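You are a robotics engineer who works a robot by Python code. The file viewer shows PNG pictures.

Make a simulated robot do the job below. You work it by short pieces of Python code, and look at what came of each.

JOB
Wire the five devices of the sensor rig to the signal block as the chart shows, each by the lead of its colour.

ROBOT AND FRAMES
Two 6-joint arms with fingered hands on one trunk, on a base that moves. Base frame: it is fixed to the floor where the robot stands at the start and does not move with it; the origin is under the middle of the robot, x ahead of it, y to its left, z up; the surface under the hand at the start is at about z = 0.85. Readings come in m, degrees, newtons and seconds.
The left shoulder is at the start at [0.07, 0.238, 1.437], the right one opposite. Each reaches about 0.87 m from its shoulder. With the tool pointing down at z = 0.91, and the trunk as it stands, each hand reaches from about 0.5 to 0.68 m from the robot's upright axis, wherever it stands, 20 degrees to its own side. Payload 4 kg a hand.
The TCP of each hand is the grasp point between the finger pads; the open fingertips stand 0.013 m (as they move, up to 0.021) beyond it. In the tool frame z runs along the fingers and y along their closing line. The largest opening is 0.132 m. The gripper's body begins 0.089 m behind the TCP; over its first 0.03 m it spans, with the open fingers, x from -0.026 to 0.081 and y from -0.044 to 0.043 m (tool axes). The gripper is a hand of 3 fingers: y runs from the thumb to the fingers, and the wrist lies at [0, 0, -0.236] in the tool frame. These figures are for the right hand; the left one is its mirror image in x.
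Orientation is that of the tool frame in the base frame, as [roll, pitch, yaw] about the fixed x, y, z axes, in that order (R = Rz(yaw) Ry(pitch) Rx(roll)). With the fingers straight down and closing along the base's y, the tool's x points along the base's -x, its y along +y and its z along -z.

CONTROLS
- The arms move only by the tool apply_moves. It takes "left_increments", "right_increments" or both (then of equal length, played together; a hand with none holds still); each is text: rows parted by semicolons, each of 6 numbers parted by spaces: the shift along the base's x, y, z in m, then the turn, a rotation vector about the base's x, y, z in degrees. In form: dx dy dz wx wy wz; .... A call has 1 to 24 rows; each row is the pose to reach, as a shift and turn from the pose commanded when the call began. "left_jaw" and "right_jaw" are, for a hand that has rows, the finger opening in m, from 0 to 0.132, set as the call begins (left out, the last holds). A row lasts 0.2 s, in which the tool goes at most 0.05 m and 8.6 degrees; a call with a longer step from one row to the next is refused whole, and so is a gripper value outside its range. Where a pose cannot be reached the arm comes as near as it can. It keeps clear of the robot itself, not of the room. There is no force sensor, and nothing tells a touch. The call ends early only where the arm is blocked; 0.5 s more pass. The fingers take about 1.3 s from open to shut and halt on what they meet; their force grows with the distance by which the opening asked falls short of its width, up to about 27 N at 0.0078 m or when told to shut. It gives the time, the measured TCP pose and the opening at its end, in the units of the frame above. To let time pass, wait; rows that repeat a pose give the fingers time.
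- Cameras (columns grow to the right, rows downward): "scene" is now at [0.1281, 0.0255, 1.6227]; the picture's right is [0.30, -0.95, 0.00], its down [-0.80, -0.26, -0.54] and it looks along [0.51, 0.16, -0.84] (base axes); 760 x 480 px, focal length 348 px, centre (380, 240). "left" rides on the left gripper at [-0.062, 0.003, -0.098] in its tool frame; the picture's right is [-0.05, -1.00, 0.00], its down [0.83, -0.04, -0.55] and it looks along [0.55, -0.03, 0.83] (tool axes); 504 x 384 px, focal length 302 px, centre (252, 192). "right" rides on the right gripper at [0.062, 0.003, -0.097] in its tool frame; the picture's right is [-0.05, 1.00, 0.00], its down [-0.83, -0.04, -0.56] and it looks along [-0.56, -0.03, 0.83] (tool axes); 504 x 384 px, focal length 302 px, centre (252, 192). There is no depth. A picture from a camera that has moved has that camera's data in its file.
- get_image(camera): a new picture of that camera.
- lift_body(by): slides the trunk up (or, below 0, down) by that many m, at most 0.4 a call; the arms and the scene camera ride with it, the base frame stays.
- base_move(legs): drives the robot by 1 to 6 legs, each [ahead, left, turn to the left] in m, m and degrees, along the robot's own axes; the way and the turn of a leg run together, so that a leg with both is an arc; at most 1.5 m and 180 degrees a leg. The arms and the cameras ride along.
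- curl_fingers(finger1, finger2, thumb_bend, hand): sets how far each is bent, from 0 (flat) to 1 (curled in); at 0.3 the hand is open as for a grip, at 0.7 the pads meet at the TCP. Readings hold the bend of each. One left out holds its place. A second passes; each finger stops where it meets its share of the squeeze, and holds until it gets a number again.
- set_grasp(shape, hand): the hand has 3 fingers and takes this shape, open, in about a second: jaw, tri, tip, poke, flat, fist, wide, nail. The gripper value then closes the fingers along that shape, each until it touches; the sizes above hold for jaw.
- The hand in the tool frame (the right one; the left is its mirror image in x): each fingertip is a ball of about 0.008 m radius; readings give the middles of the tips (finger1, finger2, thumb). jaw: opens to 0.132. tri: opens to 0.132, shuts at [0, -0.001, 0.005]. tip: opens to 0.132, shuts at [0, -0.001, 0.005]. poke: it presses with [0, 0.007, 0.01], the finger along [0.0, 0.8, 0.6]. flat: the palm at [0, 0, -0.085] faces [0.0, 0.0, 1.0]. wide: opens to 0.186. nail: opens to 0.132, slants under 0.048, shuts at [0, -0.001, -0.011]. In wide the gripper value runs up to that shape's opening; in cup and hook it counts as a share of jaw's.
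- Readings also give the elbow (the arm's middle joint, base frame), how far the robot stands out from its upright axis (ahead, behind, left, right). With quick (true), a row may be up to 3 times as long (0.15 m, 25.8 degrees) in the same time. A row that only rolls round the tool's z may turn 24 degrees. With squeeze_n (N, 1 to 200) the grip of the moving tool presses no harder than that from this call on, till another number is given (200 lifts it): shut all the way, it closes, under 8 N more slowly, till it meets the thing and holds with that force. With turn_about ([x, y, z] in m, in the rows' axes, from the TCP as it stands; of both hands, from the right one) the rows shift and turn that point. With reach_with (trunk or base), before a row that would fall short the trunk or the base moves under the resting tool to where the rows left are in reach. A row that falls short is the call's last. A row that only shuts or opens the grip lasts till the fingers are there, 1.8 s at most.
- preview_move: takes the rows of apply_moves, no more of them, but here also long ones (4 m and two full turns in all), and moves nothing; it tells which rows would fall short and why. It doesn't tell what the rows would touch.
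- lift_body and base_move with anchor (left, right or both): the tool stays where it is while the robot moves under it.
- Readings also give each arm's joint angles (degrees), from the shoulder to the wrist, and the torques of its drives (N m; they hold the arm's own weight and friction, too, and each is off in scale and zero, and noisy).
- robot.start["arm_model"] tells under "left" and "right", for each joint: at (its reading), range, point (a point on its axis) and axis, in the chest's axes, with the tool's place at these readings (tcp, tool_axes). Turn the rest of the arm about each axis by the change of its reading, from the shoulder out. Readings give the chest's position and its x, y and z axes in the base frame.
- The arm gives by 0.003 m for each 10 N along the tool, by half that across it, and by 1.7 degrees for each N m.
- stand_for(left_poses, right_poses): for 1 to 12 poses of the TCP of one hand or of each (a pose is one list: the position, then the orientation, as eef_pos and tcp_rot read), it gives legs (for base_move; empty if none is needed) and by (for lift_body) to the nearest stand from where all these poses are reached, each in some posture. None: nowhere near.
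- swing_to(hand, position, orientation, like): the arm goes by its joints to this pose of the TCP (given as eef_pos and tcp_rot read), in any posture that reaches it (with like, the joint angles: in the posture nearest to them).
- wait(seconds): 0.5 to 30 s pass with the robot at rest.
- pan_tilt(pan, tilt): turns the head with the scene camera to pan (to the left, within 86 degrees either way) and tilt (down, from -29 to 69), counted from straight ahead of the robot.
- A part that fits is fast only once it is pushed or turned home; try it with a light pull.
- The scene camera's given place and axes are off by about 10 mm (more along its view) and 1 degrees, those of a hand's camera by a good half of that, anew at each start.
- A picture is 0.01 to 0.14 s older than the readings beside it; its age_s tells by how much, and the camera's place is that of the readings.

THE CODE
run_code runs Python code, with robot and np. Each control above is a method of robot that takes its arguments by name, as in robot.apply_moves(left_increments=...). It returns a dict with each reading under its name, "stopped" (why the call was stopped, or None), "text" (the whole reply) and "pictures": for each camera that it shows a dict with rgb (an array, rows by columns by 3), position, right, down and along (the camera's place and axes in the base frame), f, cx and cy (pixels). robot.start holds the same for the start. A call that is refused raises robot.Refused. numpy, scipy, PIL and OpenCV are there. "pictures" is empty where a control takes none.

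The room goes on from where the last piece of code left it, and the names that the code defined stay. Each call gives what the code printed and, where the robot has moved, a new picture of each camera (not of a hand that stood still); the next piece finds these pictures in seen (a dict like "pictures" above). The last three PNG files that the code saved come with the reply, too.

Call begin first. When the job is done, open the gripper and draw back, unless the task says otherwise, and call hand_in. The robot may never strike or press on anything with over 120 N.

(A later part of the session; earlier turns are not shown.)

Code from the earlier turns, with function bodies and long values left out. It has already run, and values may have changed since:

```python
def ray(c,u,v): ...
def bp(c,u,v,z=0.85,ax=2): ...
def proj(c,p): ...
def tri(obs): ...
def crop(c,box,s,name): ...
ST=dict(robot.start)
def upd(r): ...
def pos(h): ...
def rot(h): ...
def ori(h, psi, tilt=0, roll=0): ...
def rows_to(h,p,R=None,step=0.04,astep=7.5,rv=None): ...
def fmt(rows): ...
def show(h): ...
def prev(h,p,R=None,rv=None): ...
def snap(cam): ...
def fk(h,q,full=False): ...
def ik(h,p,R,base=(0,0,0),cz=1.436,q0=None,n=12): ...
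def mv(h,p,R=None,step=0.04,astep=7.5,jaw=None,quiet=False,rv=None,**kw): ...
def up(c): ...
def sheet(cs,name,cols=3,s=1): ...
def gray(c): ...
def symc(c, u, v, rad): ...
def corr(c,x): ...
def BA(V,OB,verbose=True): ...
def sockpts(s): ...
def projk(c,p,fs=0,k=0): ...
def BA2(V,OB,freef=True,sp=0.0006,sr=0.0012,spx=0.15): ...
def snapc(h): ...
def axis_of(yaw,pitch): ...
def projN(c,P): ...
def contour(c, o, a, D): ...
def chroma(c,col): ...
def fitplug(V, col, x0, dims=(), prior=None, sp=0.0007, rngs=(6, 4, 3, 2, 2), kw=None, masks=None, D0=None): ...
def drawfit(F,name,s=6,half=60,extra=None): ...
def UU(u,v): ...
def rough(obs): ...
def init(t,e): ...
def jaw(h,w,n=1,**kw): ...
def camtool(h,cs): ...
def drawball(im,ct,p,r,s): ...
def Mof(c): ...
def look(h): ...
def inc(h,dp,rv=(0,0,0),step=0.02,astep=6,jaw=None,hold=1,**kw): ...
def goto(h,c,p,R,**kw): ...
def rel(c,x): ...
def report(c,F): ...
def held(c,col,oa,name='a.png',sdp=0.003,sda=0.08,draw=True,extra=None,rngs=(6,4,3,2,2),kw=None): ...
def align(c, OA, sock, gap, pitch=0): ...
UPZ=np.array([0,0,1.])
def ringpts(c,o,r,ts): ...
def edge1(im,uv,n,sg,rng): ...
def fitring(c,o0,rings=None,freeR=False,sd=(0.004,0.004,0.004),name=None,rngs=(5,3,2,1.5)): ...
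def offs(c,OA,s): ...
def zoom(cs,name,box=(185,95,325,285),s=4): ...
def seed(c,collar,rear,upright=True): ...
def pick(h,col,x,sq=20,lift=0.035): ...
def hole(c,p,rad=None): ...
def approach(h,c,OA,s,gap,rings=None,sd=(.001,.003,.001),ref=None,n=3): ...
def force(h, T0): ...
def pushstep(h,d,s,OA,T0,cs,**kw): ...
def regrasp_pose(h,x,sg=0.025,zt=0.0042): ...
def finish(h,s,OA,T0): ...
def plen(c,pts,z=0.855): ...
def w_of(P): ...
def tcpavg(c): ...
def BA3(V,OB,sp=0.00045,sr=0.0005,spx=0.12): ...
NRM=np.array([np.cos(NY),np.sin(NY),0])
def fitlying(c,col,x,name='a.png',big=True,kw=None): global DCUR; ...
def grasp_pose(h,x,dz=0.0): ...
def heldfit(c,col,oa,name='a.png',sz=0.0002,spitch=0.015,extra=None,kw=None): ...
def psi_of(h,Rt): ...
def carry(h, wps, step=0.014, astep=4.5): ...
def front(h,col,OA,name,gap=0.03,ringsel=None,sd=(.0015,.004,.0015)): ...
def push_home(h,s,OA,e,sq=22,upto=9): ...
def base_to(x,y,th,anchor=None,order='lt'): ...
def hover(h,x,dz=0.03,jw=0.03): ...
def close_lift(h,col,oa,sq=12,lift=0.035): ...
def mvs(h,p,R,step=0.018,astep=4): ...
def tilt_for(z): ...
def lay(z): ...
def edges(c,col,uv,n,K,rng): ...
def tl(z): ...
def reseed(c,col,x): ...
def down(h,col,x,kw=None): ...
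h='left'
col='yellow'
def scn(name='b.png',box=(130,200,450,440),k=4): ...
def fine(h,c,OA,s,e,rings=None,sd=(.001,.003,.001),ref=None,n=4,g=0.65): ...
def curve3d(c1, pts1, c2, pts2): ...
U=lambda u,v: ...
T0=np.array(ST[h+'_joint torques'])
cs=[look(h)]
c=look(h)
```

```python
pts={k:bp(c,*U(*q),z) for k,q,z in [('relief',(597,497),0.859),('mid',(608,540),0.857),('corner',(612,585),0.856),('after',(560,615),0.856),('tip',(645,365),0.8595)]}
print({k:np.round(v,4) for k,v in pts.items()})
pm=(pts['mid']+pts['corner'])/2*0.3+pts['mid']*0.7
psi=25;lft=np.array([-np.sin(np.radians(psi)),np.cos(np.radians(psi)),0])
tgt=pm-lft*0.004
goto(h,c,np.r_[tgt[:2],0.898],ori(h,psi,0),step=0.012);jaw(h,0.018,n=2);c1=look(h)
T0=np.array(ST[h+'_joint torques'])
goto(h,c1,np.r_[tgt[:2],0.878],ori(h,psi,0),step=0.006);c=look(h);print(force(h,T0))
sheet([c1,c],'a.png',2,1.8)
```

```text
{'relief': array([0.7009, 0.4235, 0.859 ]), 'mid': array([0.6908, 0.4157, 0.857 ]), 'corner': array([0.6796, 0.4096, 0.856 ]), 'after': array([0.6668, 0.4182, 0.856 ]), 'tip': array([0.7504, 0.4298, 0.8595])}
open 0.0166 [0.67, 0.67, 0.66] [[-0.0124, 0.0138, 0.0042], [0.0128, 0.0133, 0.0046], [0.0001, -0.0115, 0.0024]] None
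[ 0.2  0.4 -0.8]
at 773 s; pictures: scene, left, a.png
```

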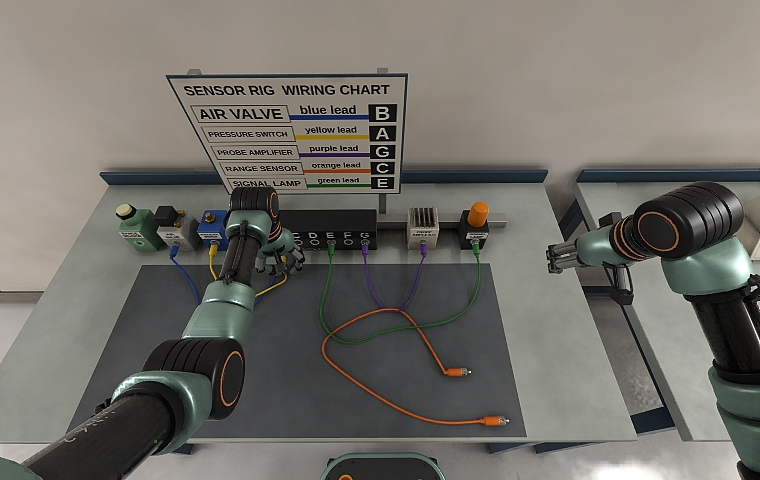

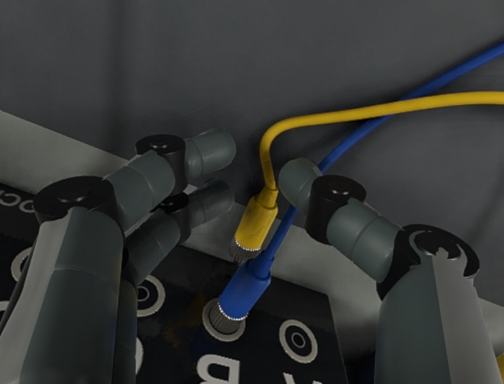

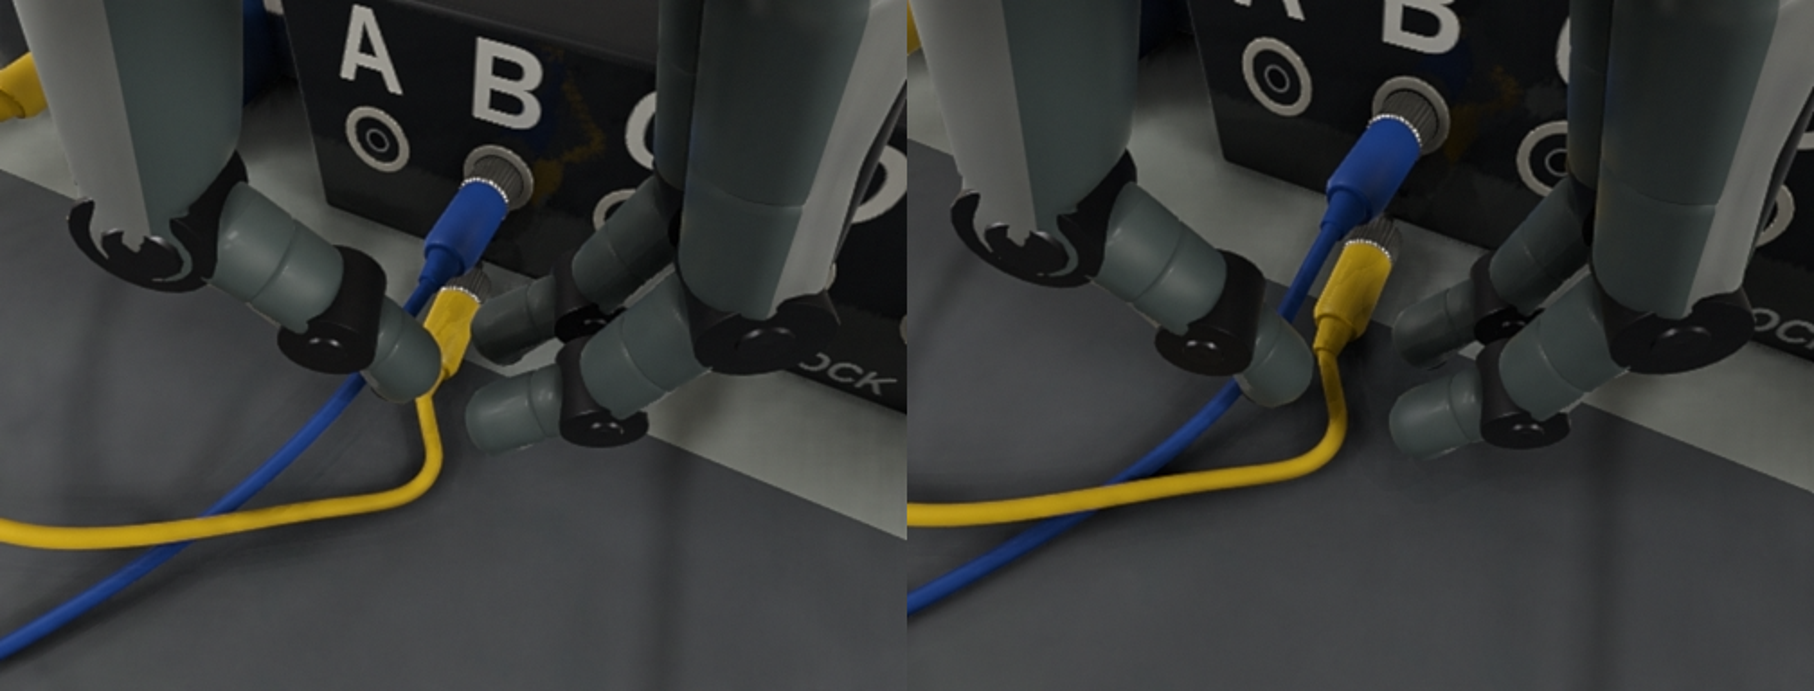

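```python
inc(h,np.r_[0,0,0.8655-c['tcp'][2]]+lft*0.0015,step=0.004);c1=look(h);print(force(h,T0),c1['tcp'],ST['left_fingertips'])
jaw(h,0.0,n=3,squeeze_n=4);c=look(h);print(force(h,T0))
sheet([c1,c],'a.png',2,1.8)
```

```text
[0.1 0.6 0. ] [0.6903 0.4131 0.865 ] [[-0.0114, 0.0172, 0.0046], [0.0118, 0.0168, 0.0052], [0.0004, -0.0181, 0.0046]]
open 0.0001 [0.71, 0.7, 0.7] [[-0.0116, 0.0049, 0.0058], [0.0121, 0.0054, 0.0061], [-0.0009, -0.0081, 0.0049]] None
[ 0.3 -0.  -2.2]
at 776 s; pictures: scene, left, a.png
```

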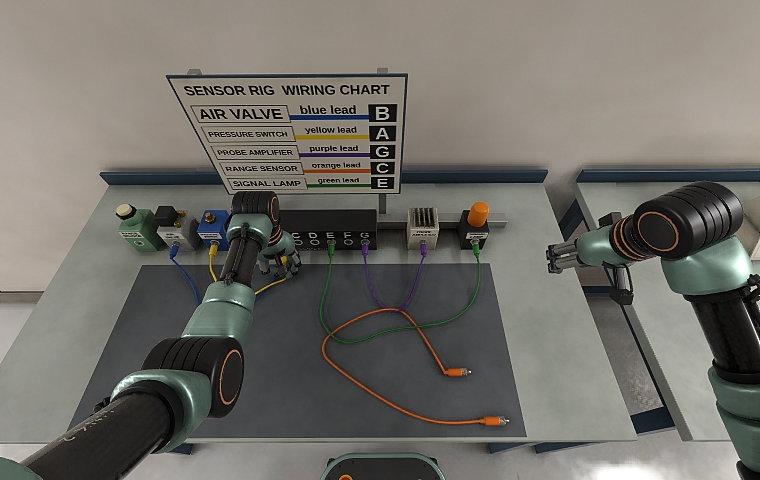

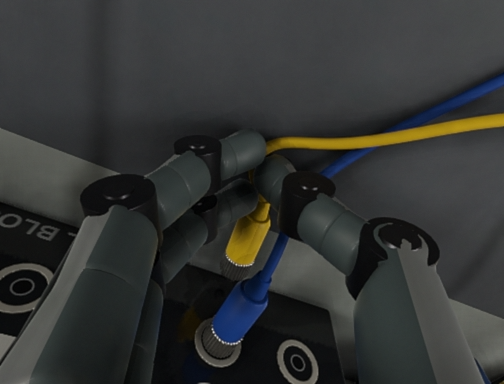

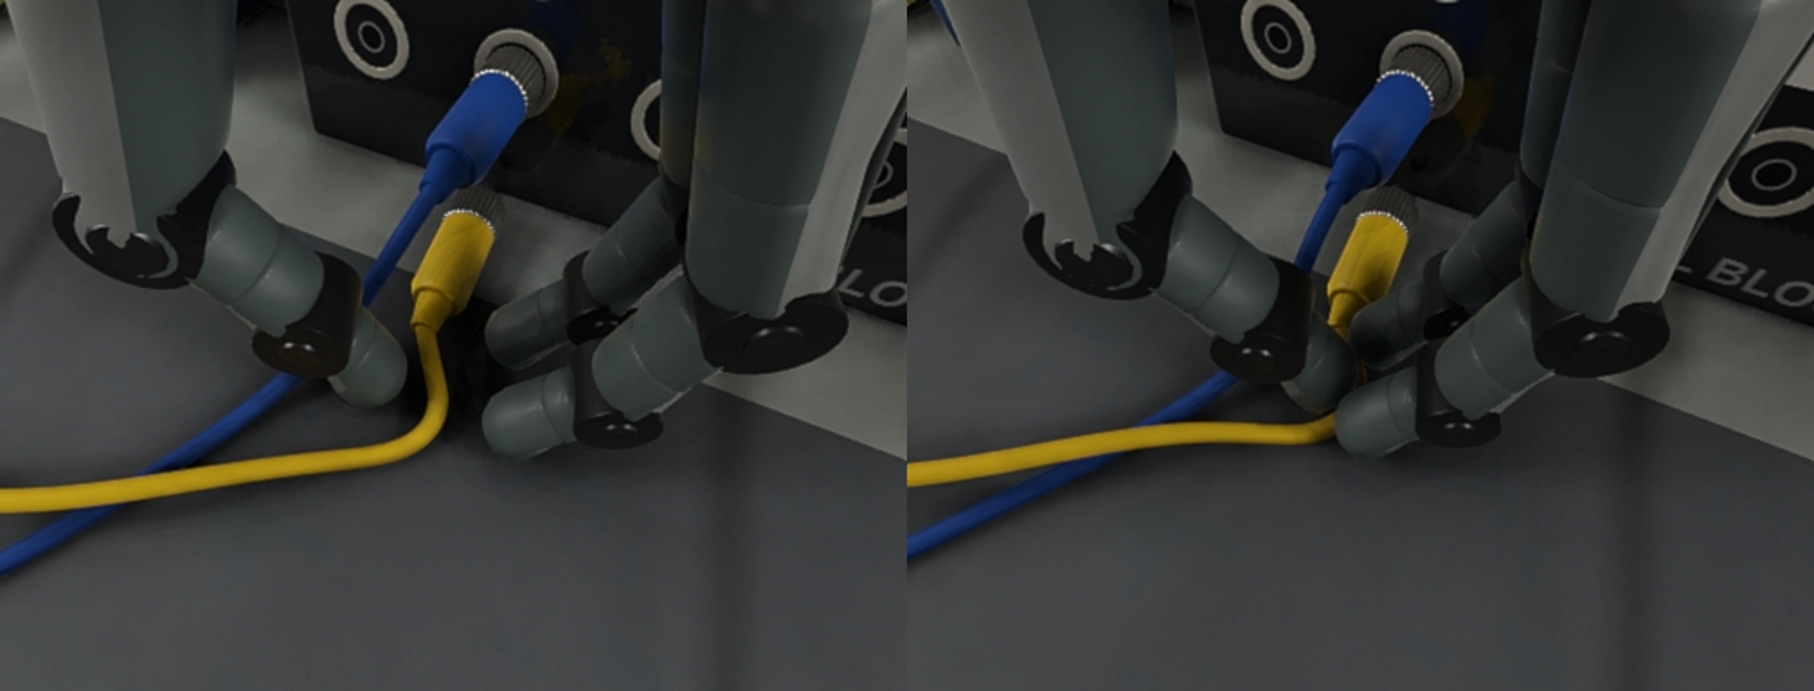

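```python
d=np.array([0.585,0.385,0.8665])-pos(h)
r=robot.preview_move(left_increments=f"{d[0]/2} {d[1]} {d[2]} 0 0 -5; {d[0]} {d[1]} {d[2]} 0 0 -10");print(r['text'][:600])
cs=[]
for tgt,dy in [((0.672,0.395),-3),((0.635,0.385),-5),((0.605,0.385),-4),((0.587,0.385),0)]:
    inc(h,np.r_[np.array(tgt)-pos(h)[:2],0.001 if not cs else 0],[0,0,dy],step=0.007);cs.append(look(h));F=force(h,T0);print(pos(h),F)
    if np.linalg.norm(F[:2])>2.5: break
c=cs[-1];sheet(cs,'a.png',2,1.5)
```

```text
every row is in reach
left fingertips at the last pose, as now bent (base frame): [[0.574, 0.376, 0.858], [0.597, 0.382, 0.858], [0.582, 0.391, 0.859]]
[0.6713 0.3937 0.8662] [-0.3  0.2 -0.2]
[0.6348 0.3854 0.8663] [-0.1 -0.5 -1.5]
[0.6045 0.3859 0.8652] [-0.  -0.2 -3.2]
[0.5869 0.3844 0.8664] [-0.7 -0.4 -2. ]
at 783 s; pictures: scene, left, a.png
```

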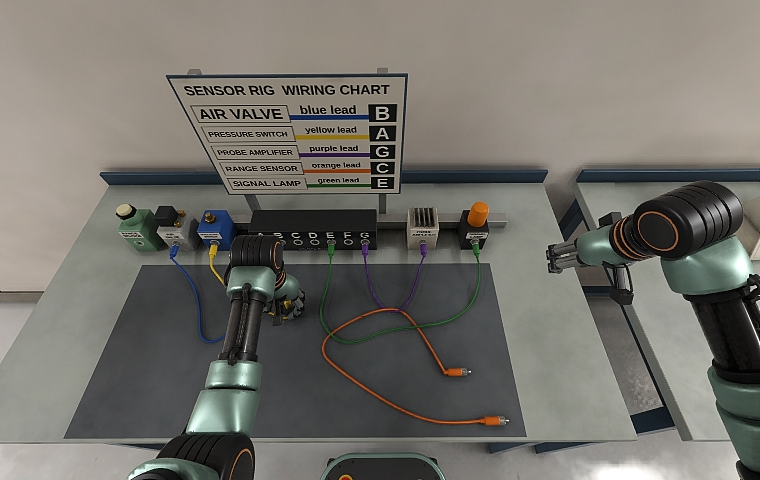

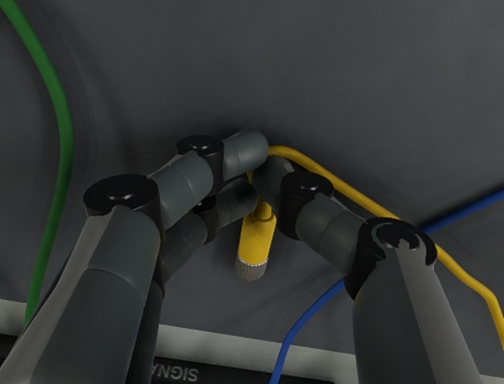

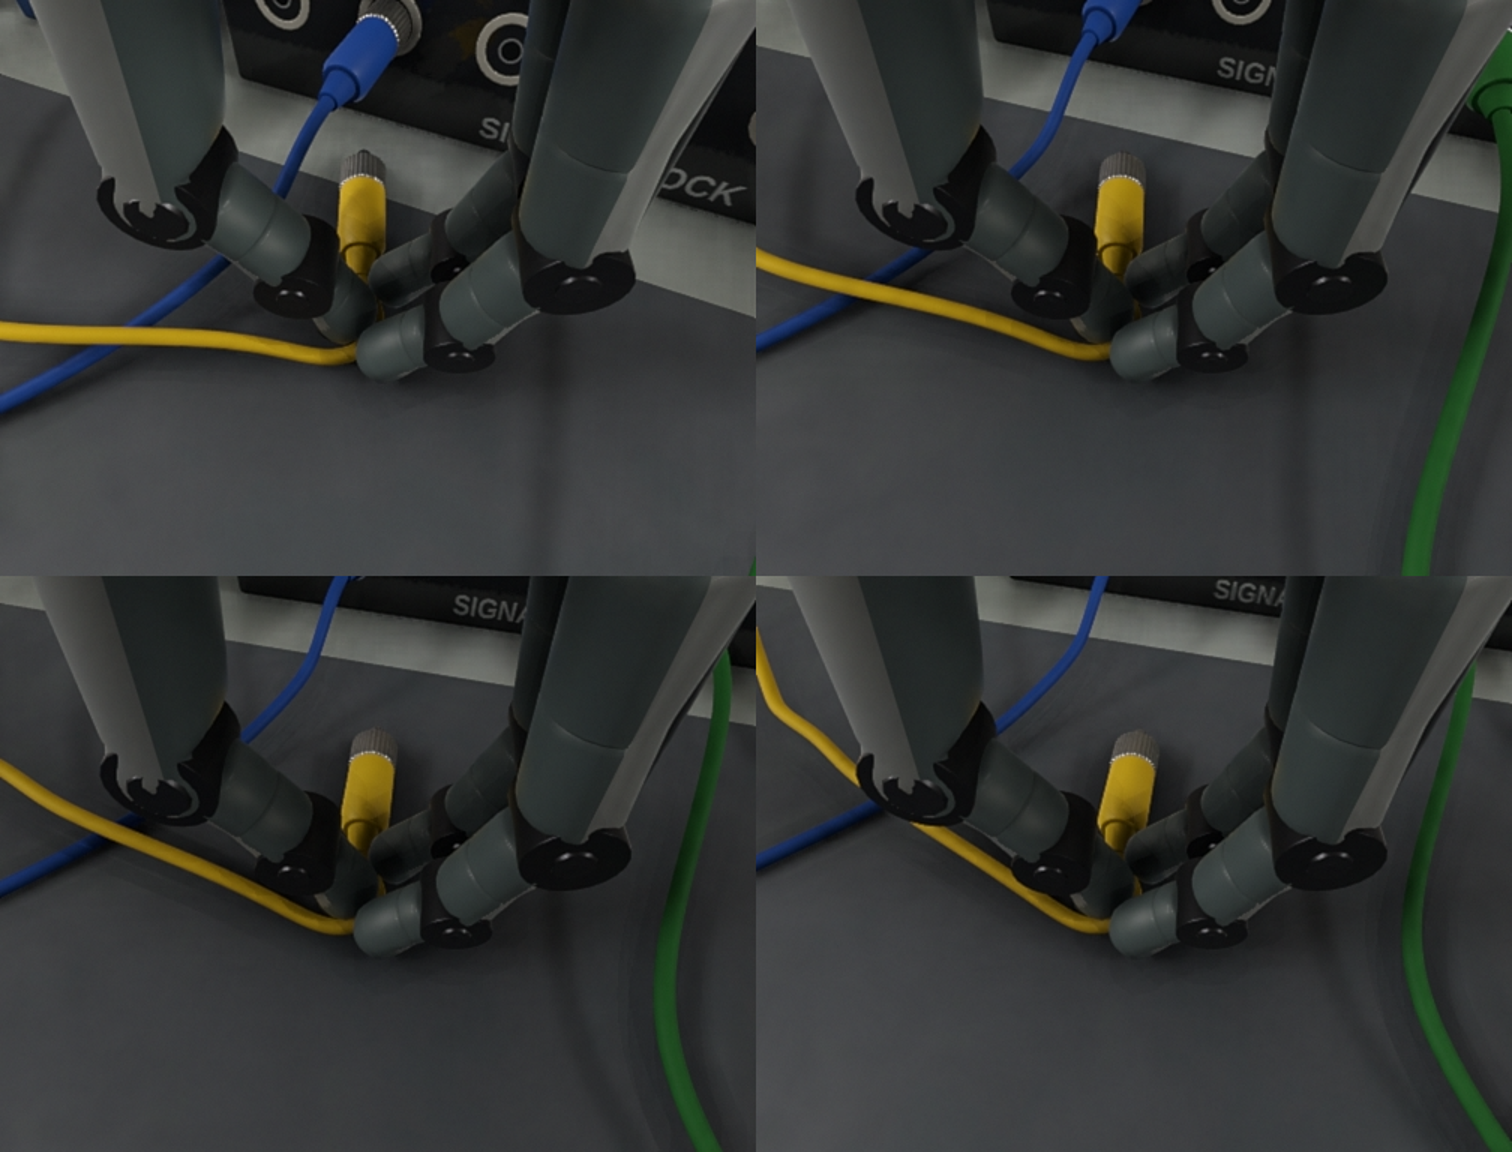

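```python
inc(h,[0.003,0.003,0.0005],[0,0,-14],astep=3)
jaw(h,0.03,n=4);c1=look(h)
inc(h,[0.012,-0.002,0.016],step=0.008);inc(h,[0.015,-0.002,0.006],step=0.008);c=look(h);show(h)
sheet([c1],'a.png',1,1.5);sheet([c],'b.png',1,2.5)
```

```text
open 0.0297 [0.61, 0.61, 0.61] [[-0.0122, 0.023, 0.0049], [0.0121, 0.0228, 0.0055], [0.0, -0.0241, 0.004]] None
left t 787.7 pos [0.6178 0.3829 0.8886] rot [179.8, 0.0, -0.9] open 0.0297 q [14.3, -4.2, 0.0, 83.9, -3.9, -98.1, -93.3]
at 788 s; pictures: scene, left, a.png, b.png
```

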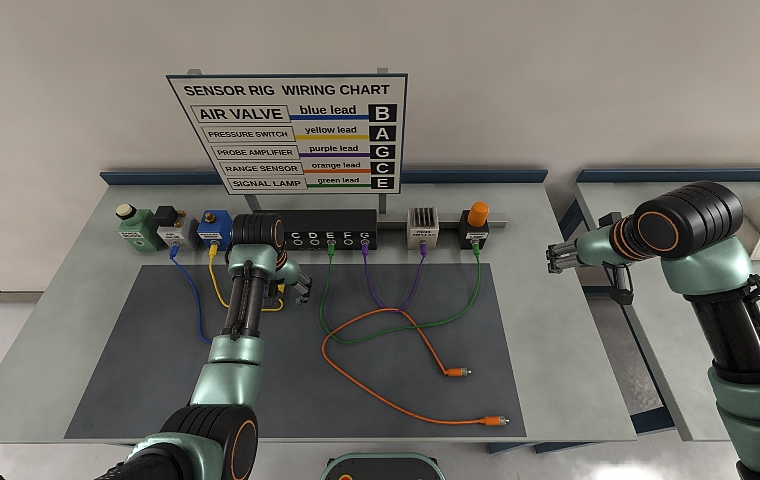

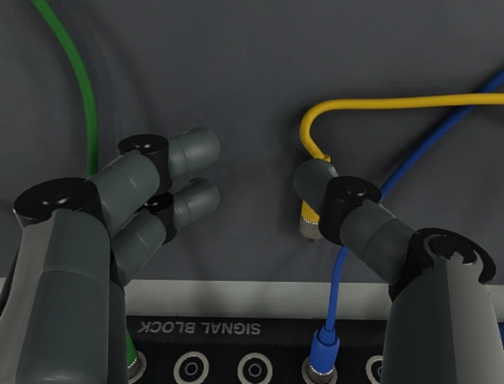

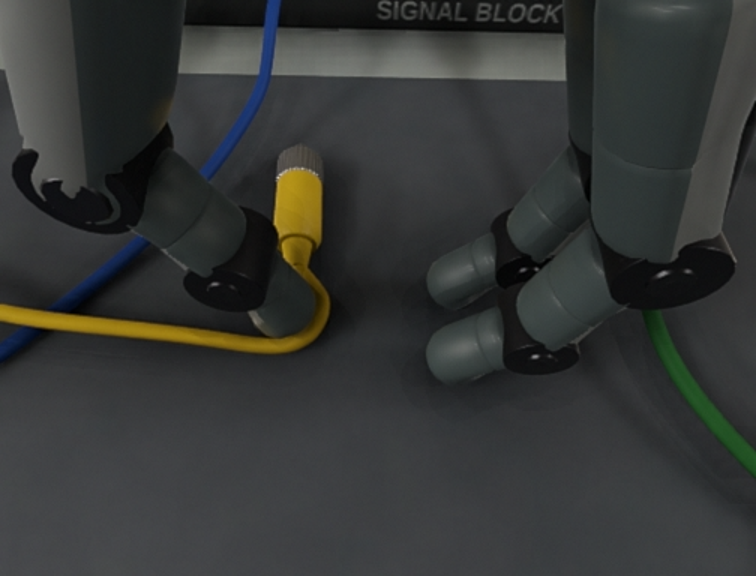

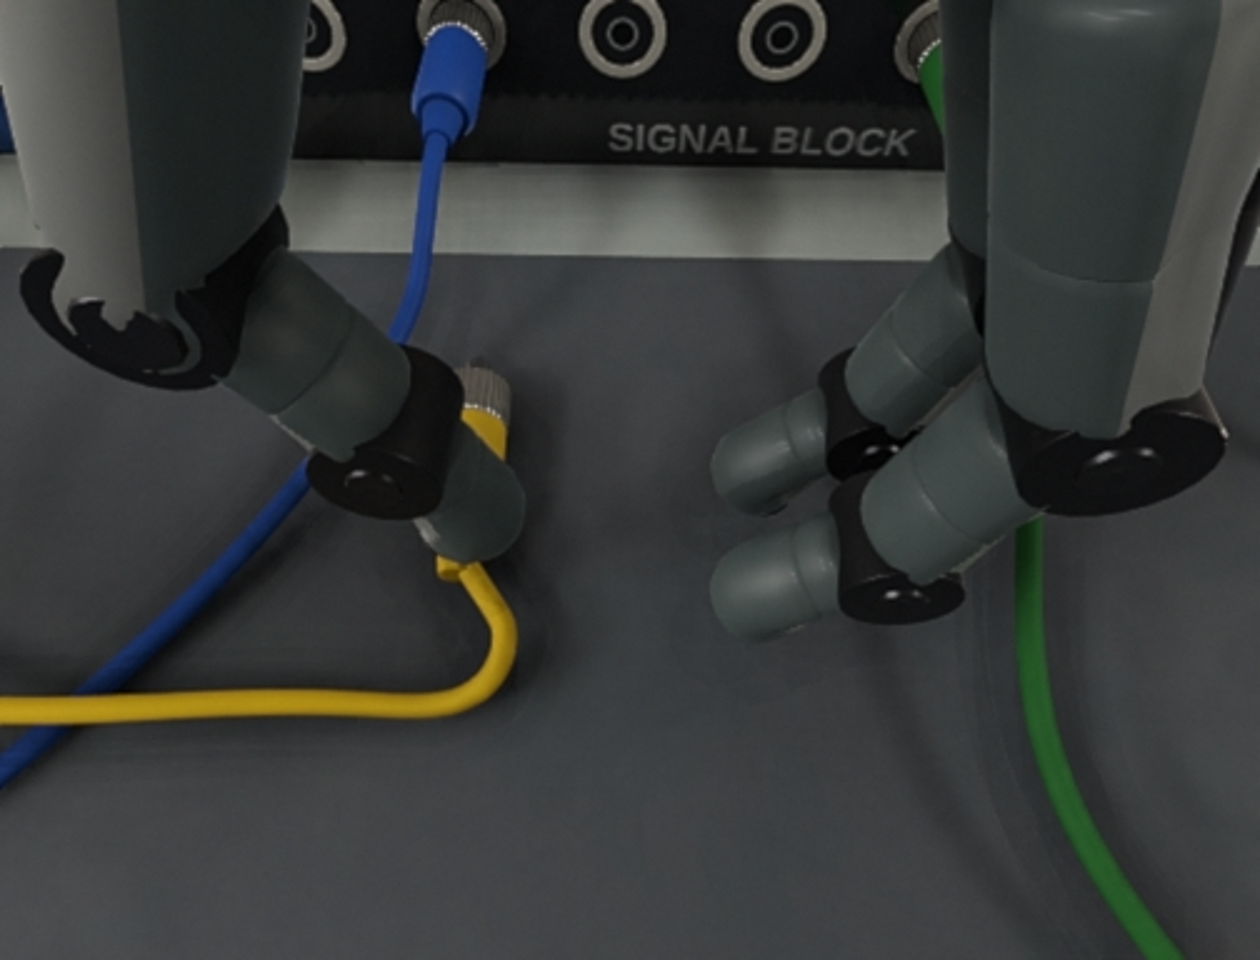

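```python
x=seed(c,(483/2.5,388/2.5),(457/2.5,560/2.5));print(x)
c=hover(h,x,dz=0.022,jw=0.028)
x=fitlying(c,col,reseed(c,col,x));sheet([c],'b.png',1,2.5)
```

```text
[0.6712 0.4145 0.8595 0.036  0.0262]
left t 793.1 pos [0.6451 0.413  0.8864] rot [179.2, -2.2, 1.9] open 0.0283 q [18.0, 0.5, 0.0, 78.6, 1.3, -94.3, -91.1]
in tool mm [44.58  2.43 28.73] axis [0.963 0.268 0.019] | world [0.6918 0.4118 0.8594] [-13.68   1.3 ] sd [0.19 0.07 0.19] [0.17 0.26] cost 0.17
   radii 7.53 7.88
at 793 s; pictures: scene, left, a.png, b.png
```

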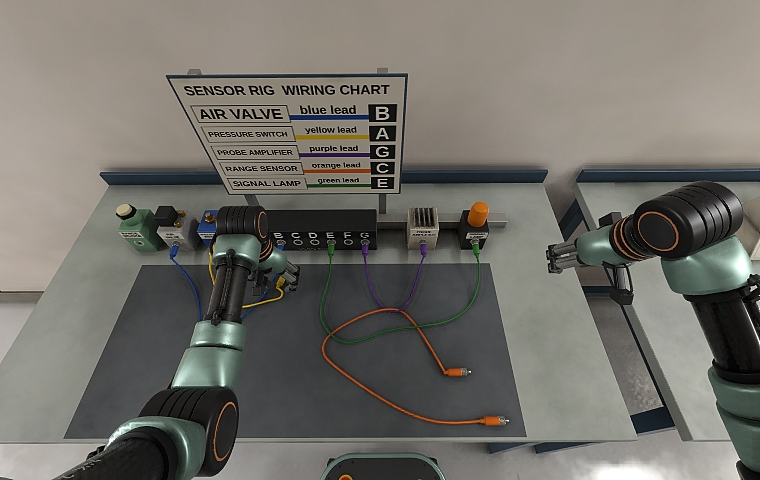

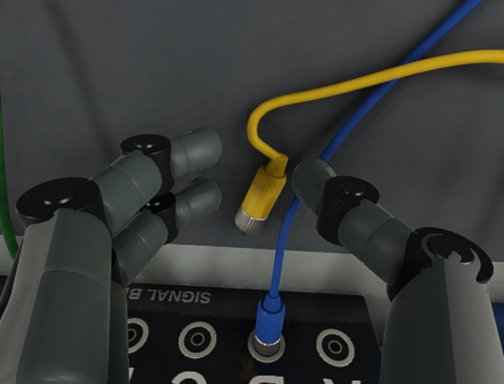

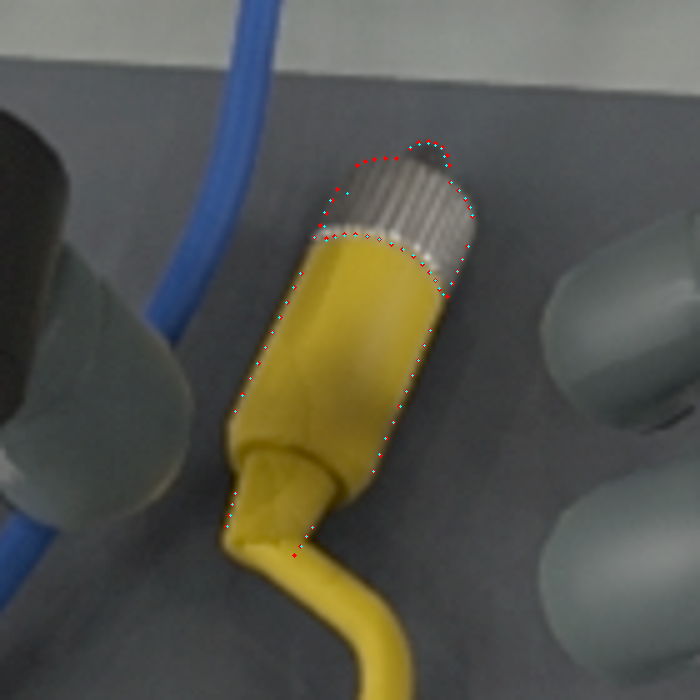

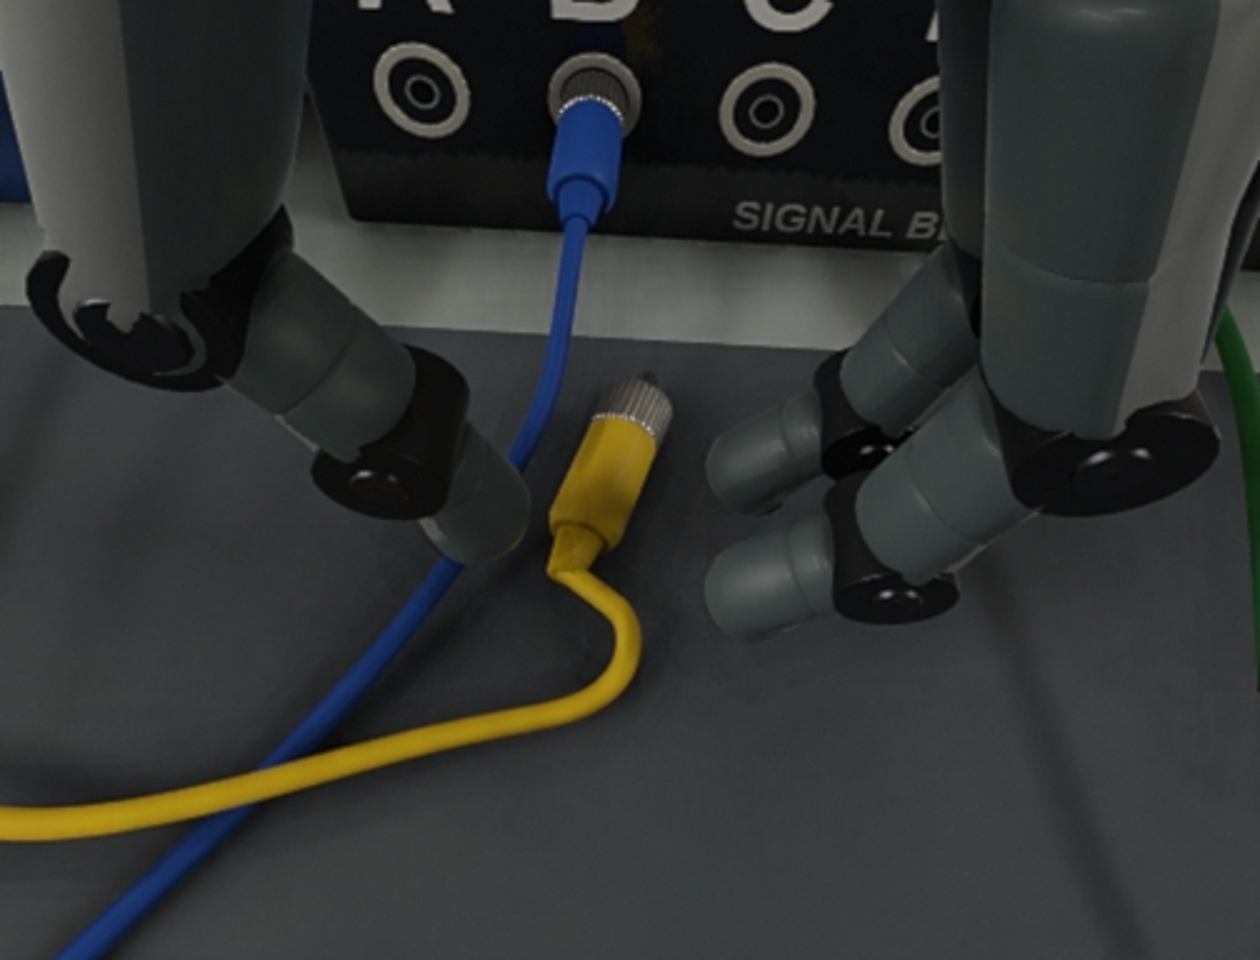

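```python
inc(h,[0.012,-0.006,0.012],step=0.01)
c1=look(h);upd(robot.wait(seconds=6));c2=look(h);upd(robot.wait(seconds=6));c=look(h)
sheet([c1,c2],'a.png',2,1.3);sheet([c],'b.png',1,2.5)
```

```text
at 810 s; pictures: scene, left, a.png, b.png
```

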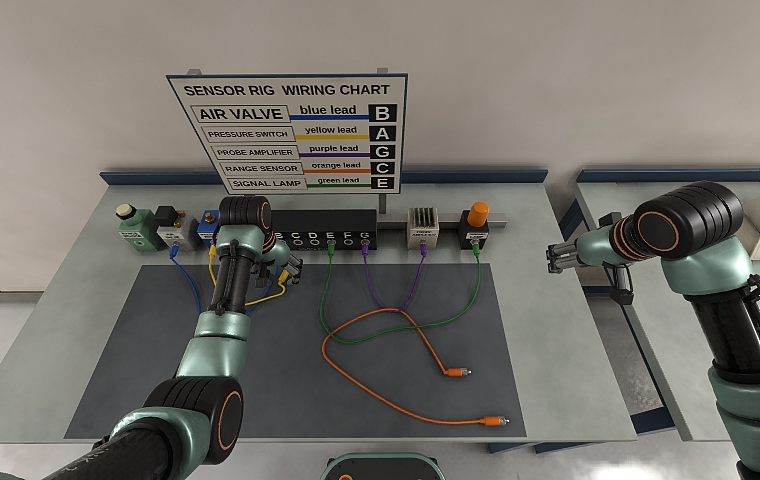

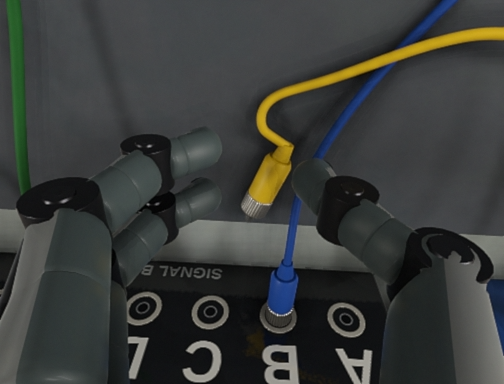

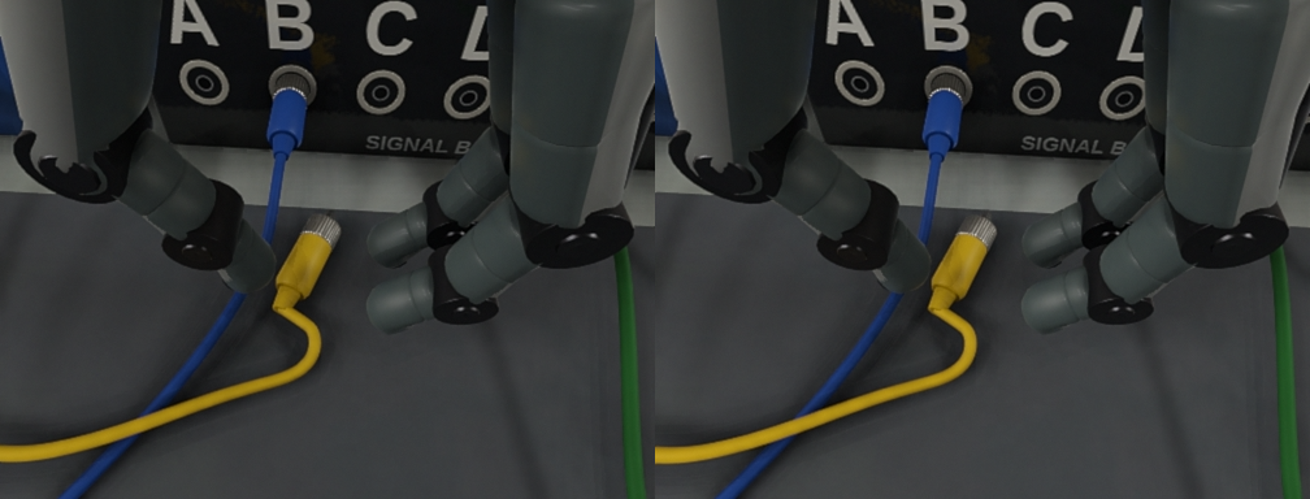

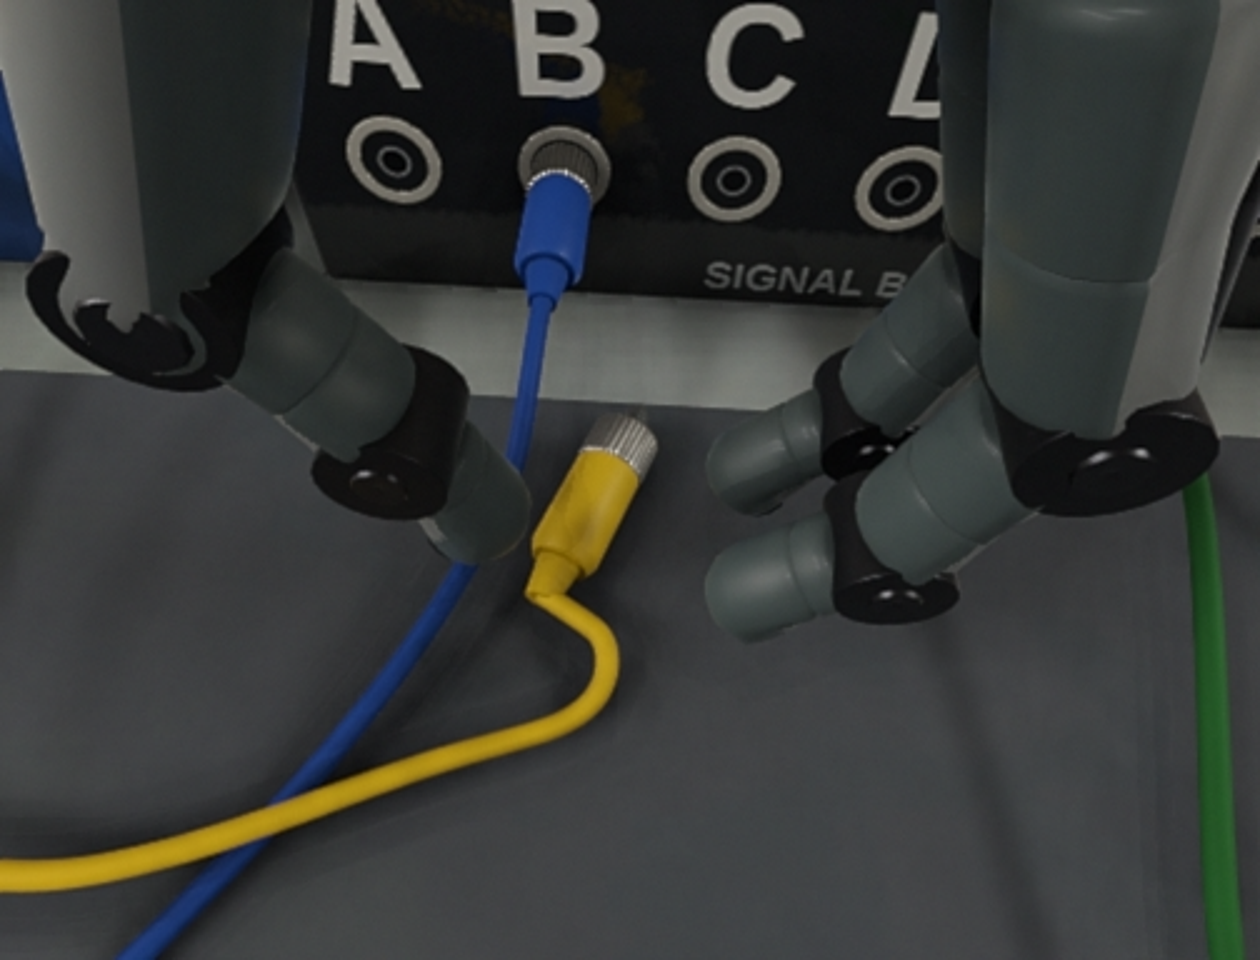

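```python
x=fitlying(c,col,seed(c,(622/2.5,440/2.5),(552/2.5,578/2.5)))
lft=np.array([-np.sin(x[3]),np.cos(x[3]),0])
p,R=grasp_pose(h,x,0.016)
inc(h,p-lft*0.006-c['tcp'],(R*c['Rt'].inv()).as_rotvec(degrees=True),step=0.01,astep=5,jaw=0.028)
c1=look(h);x=fitlying(c1,col,reseed(c1,col,x),big=(10,8,6,4,3,2,2));T0=np.array(ST[h+'_joint torques'])
p,R=grasp_pose(h,x,0.007)
goto(h,c1,p-lft*0.0075,R,step=0.004)
c=look(h);x=fitlying(c,col,reseed(c,col,x),big=(10,8,6,4,3,2,2));print(force(h,T0),c['tcp'])
sheet([c1,c],'b.png',2,1.8)
```

```text
in tool mm [44.13 -0.16 40.37] axis [0.944 0.329 0.014] | world [0.7033 0.4094 0.8595] [-17.31   1.68] sd [0.18 0.07 0.2 ] [0.17 0.27] cost 0.25
   radii 7.54 7.9
in tool mm [24.71 -6.89 21.52] axis [1.    0.002 0.019] | world [0.7024 0.4092 0.8594] [-17.16   1.57] sd [0.16 0.07 0.19] [0.14 0.27] cost 0.25
   radii 7.49 7.88
in tool mm [22.95 -7.44 13.41] axis [1.    0.001 0.021] | world [0.7022 0.409  0.8595] [-17.16   1.6 ] sd [0.16 0.06 0.19] [0.13 0.25] cost 0.19
   radii 7.48 7.84
[-0.5 -0.2 -3.1] [0.6775 0.409  0.8718]
at 812 s; pictures: scene, left, a.png, b.png
```

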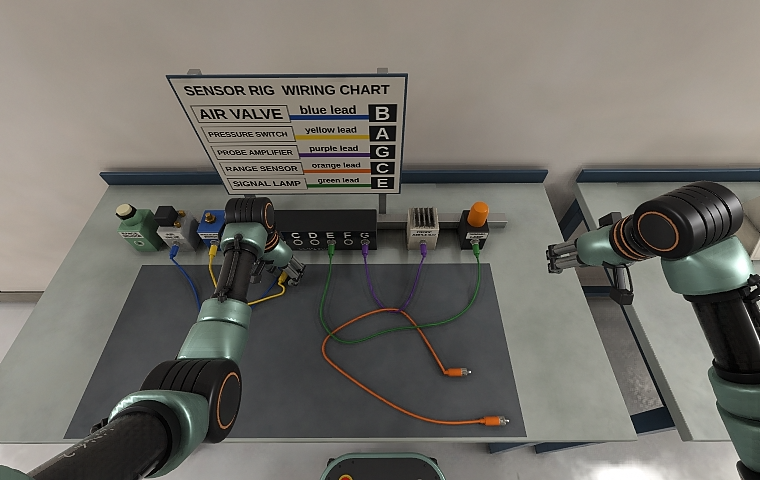

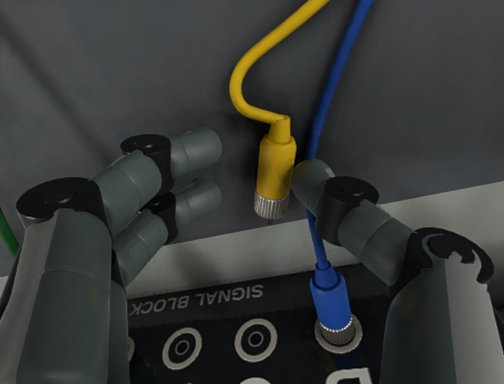

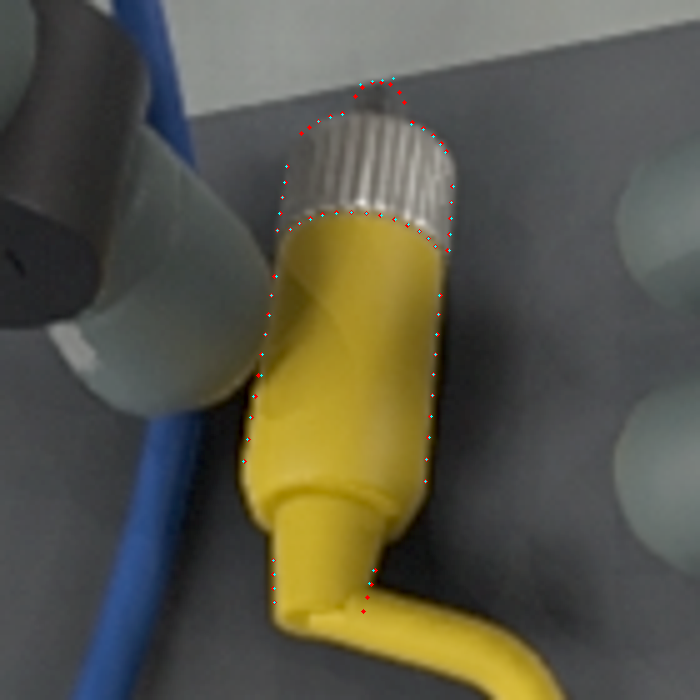

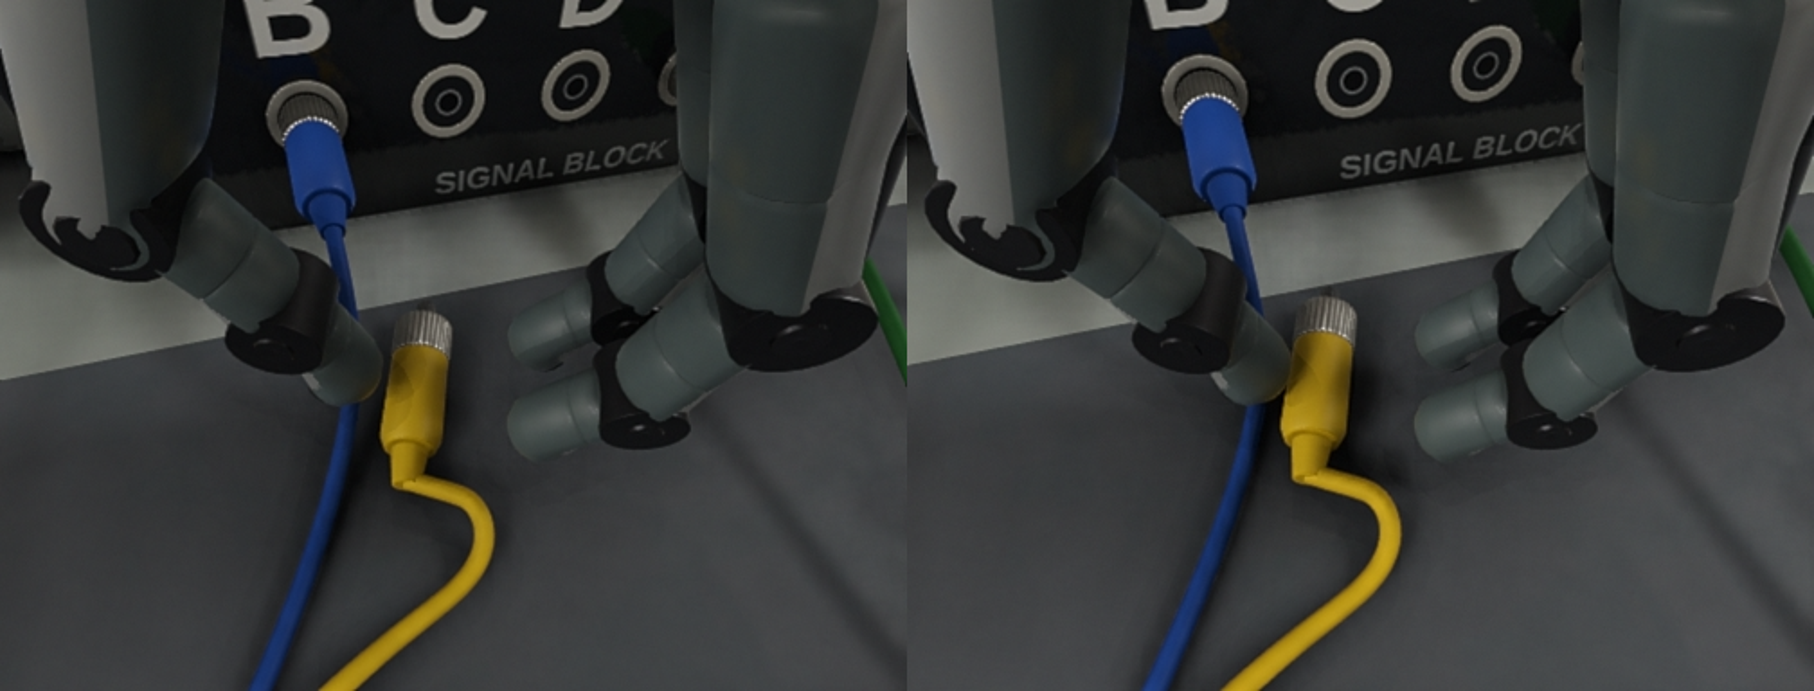

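```python
inc(h,UPZ*0.0018-lft*0.003,step=0.003,hold=1);print(force(h,T0))
inc(h,-lft*0.008-NRM*0.002,step=0.003);c1=look(h);print(force(h,T0),c1['tcp'])
inc(h,-lft*0.008-UPZ*0.002-NRM*0.002,step=0.003);c=look(h);print(force(h,T0),c['tcp'])
sheet([c1,c],'b.png',2,1.8)
```

```text
[-0.1  0.1 -4. ]
[-1.3 -0.8 -5.1] [0.6721 0.3982 0.8755]
[-2.1 -2.2 -9.5] [0.6691 0.391  0.8742]
at 815 s; pictures: scene, left, b.png
```

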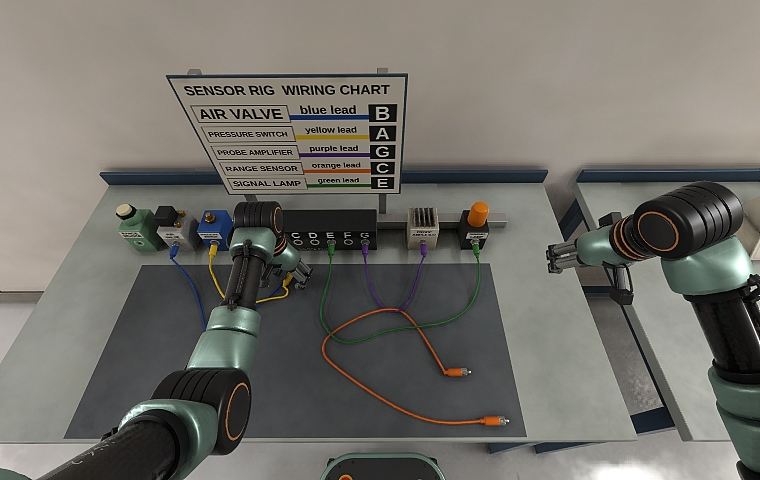

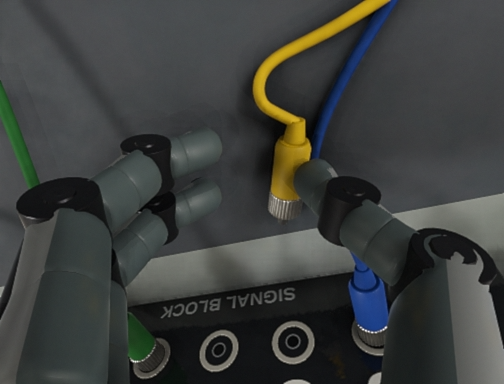

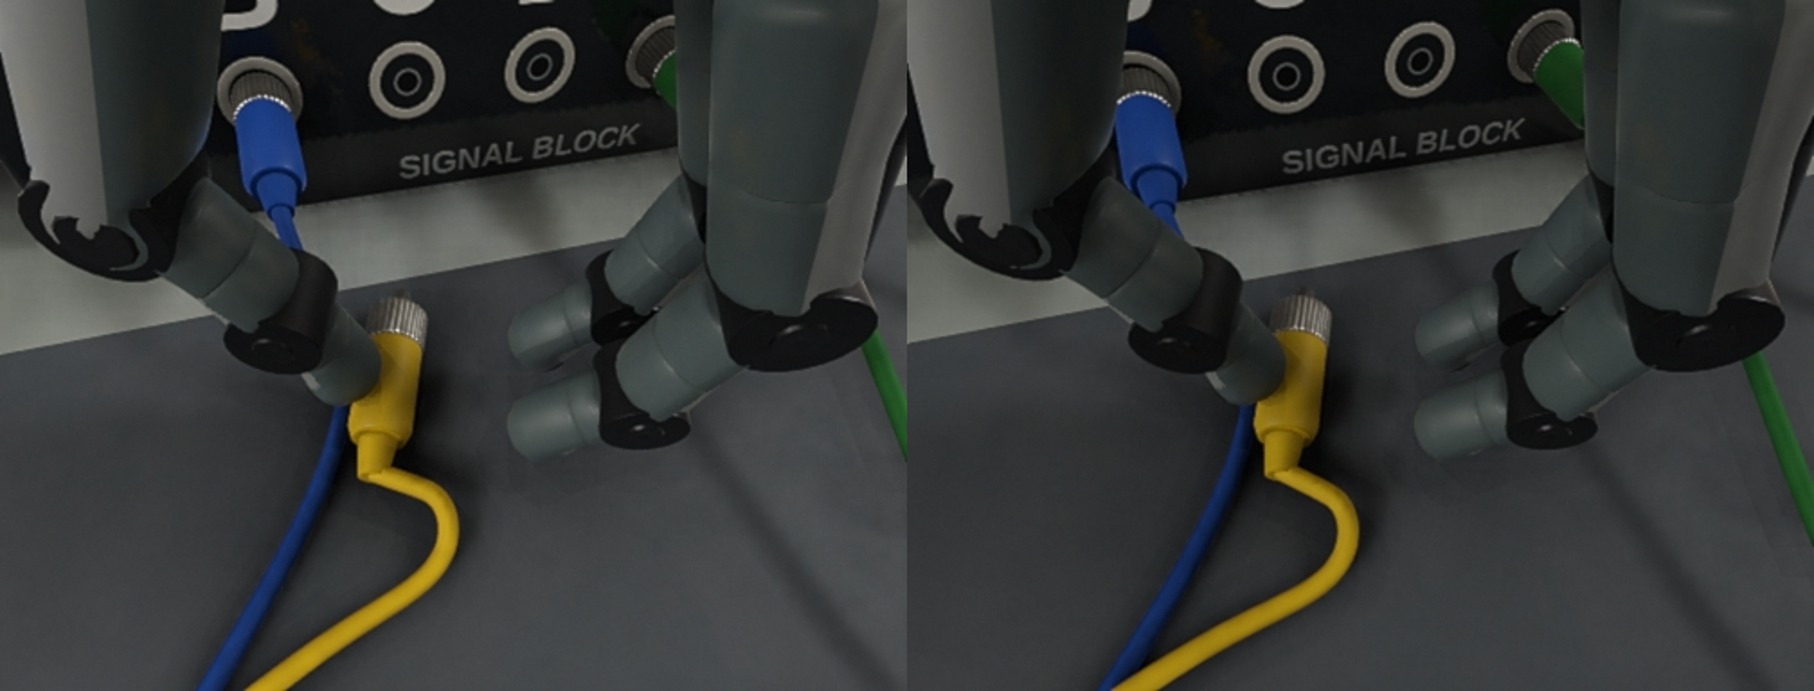

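```python
inc(h,UPZ*0.006,step=0.003,hold=2);c1=look(h);print(force(h,T0))
inc(h,UPZ*0.014+lft*0.006,step=0.006,hold=4);c=look(h);print(force(h,T0),c['tcp'])
sheet([c1,c],'b.png',2,1.8)
```

```text
[-1.7 -1.2 -5.3]
[-0.6 -0.2 -2.1] [0.6702 0.3963 0.8928]
at 818 s; pictures: scene, left, b.png
```

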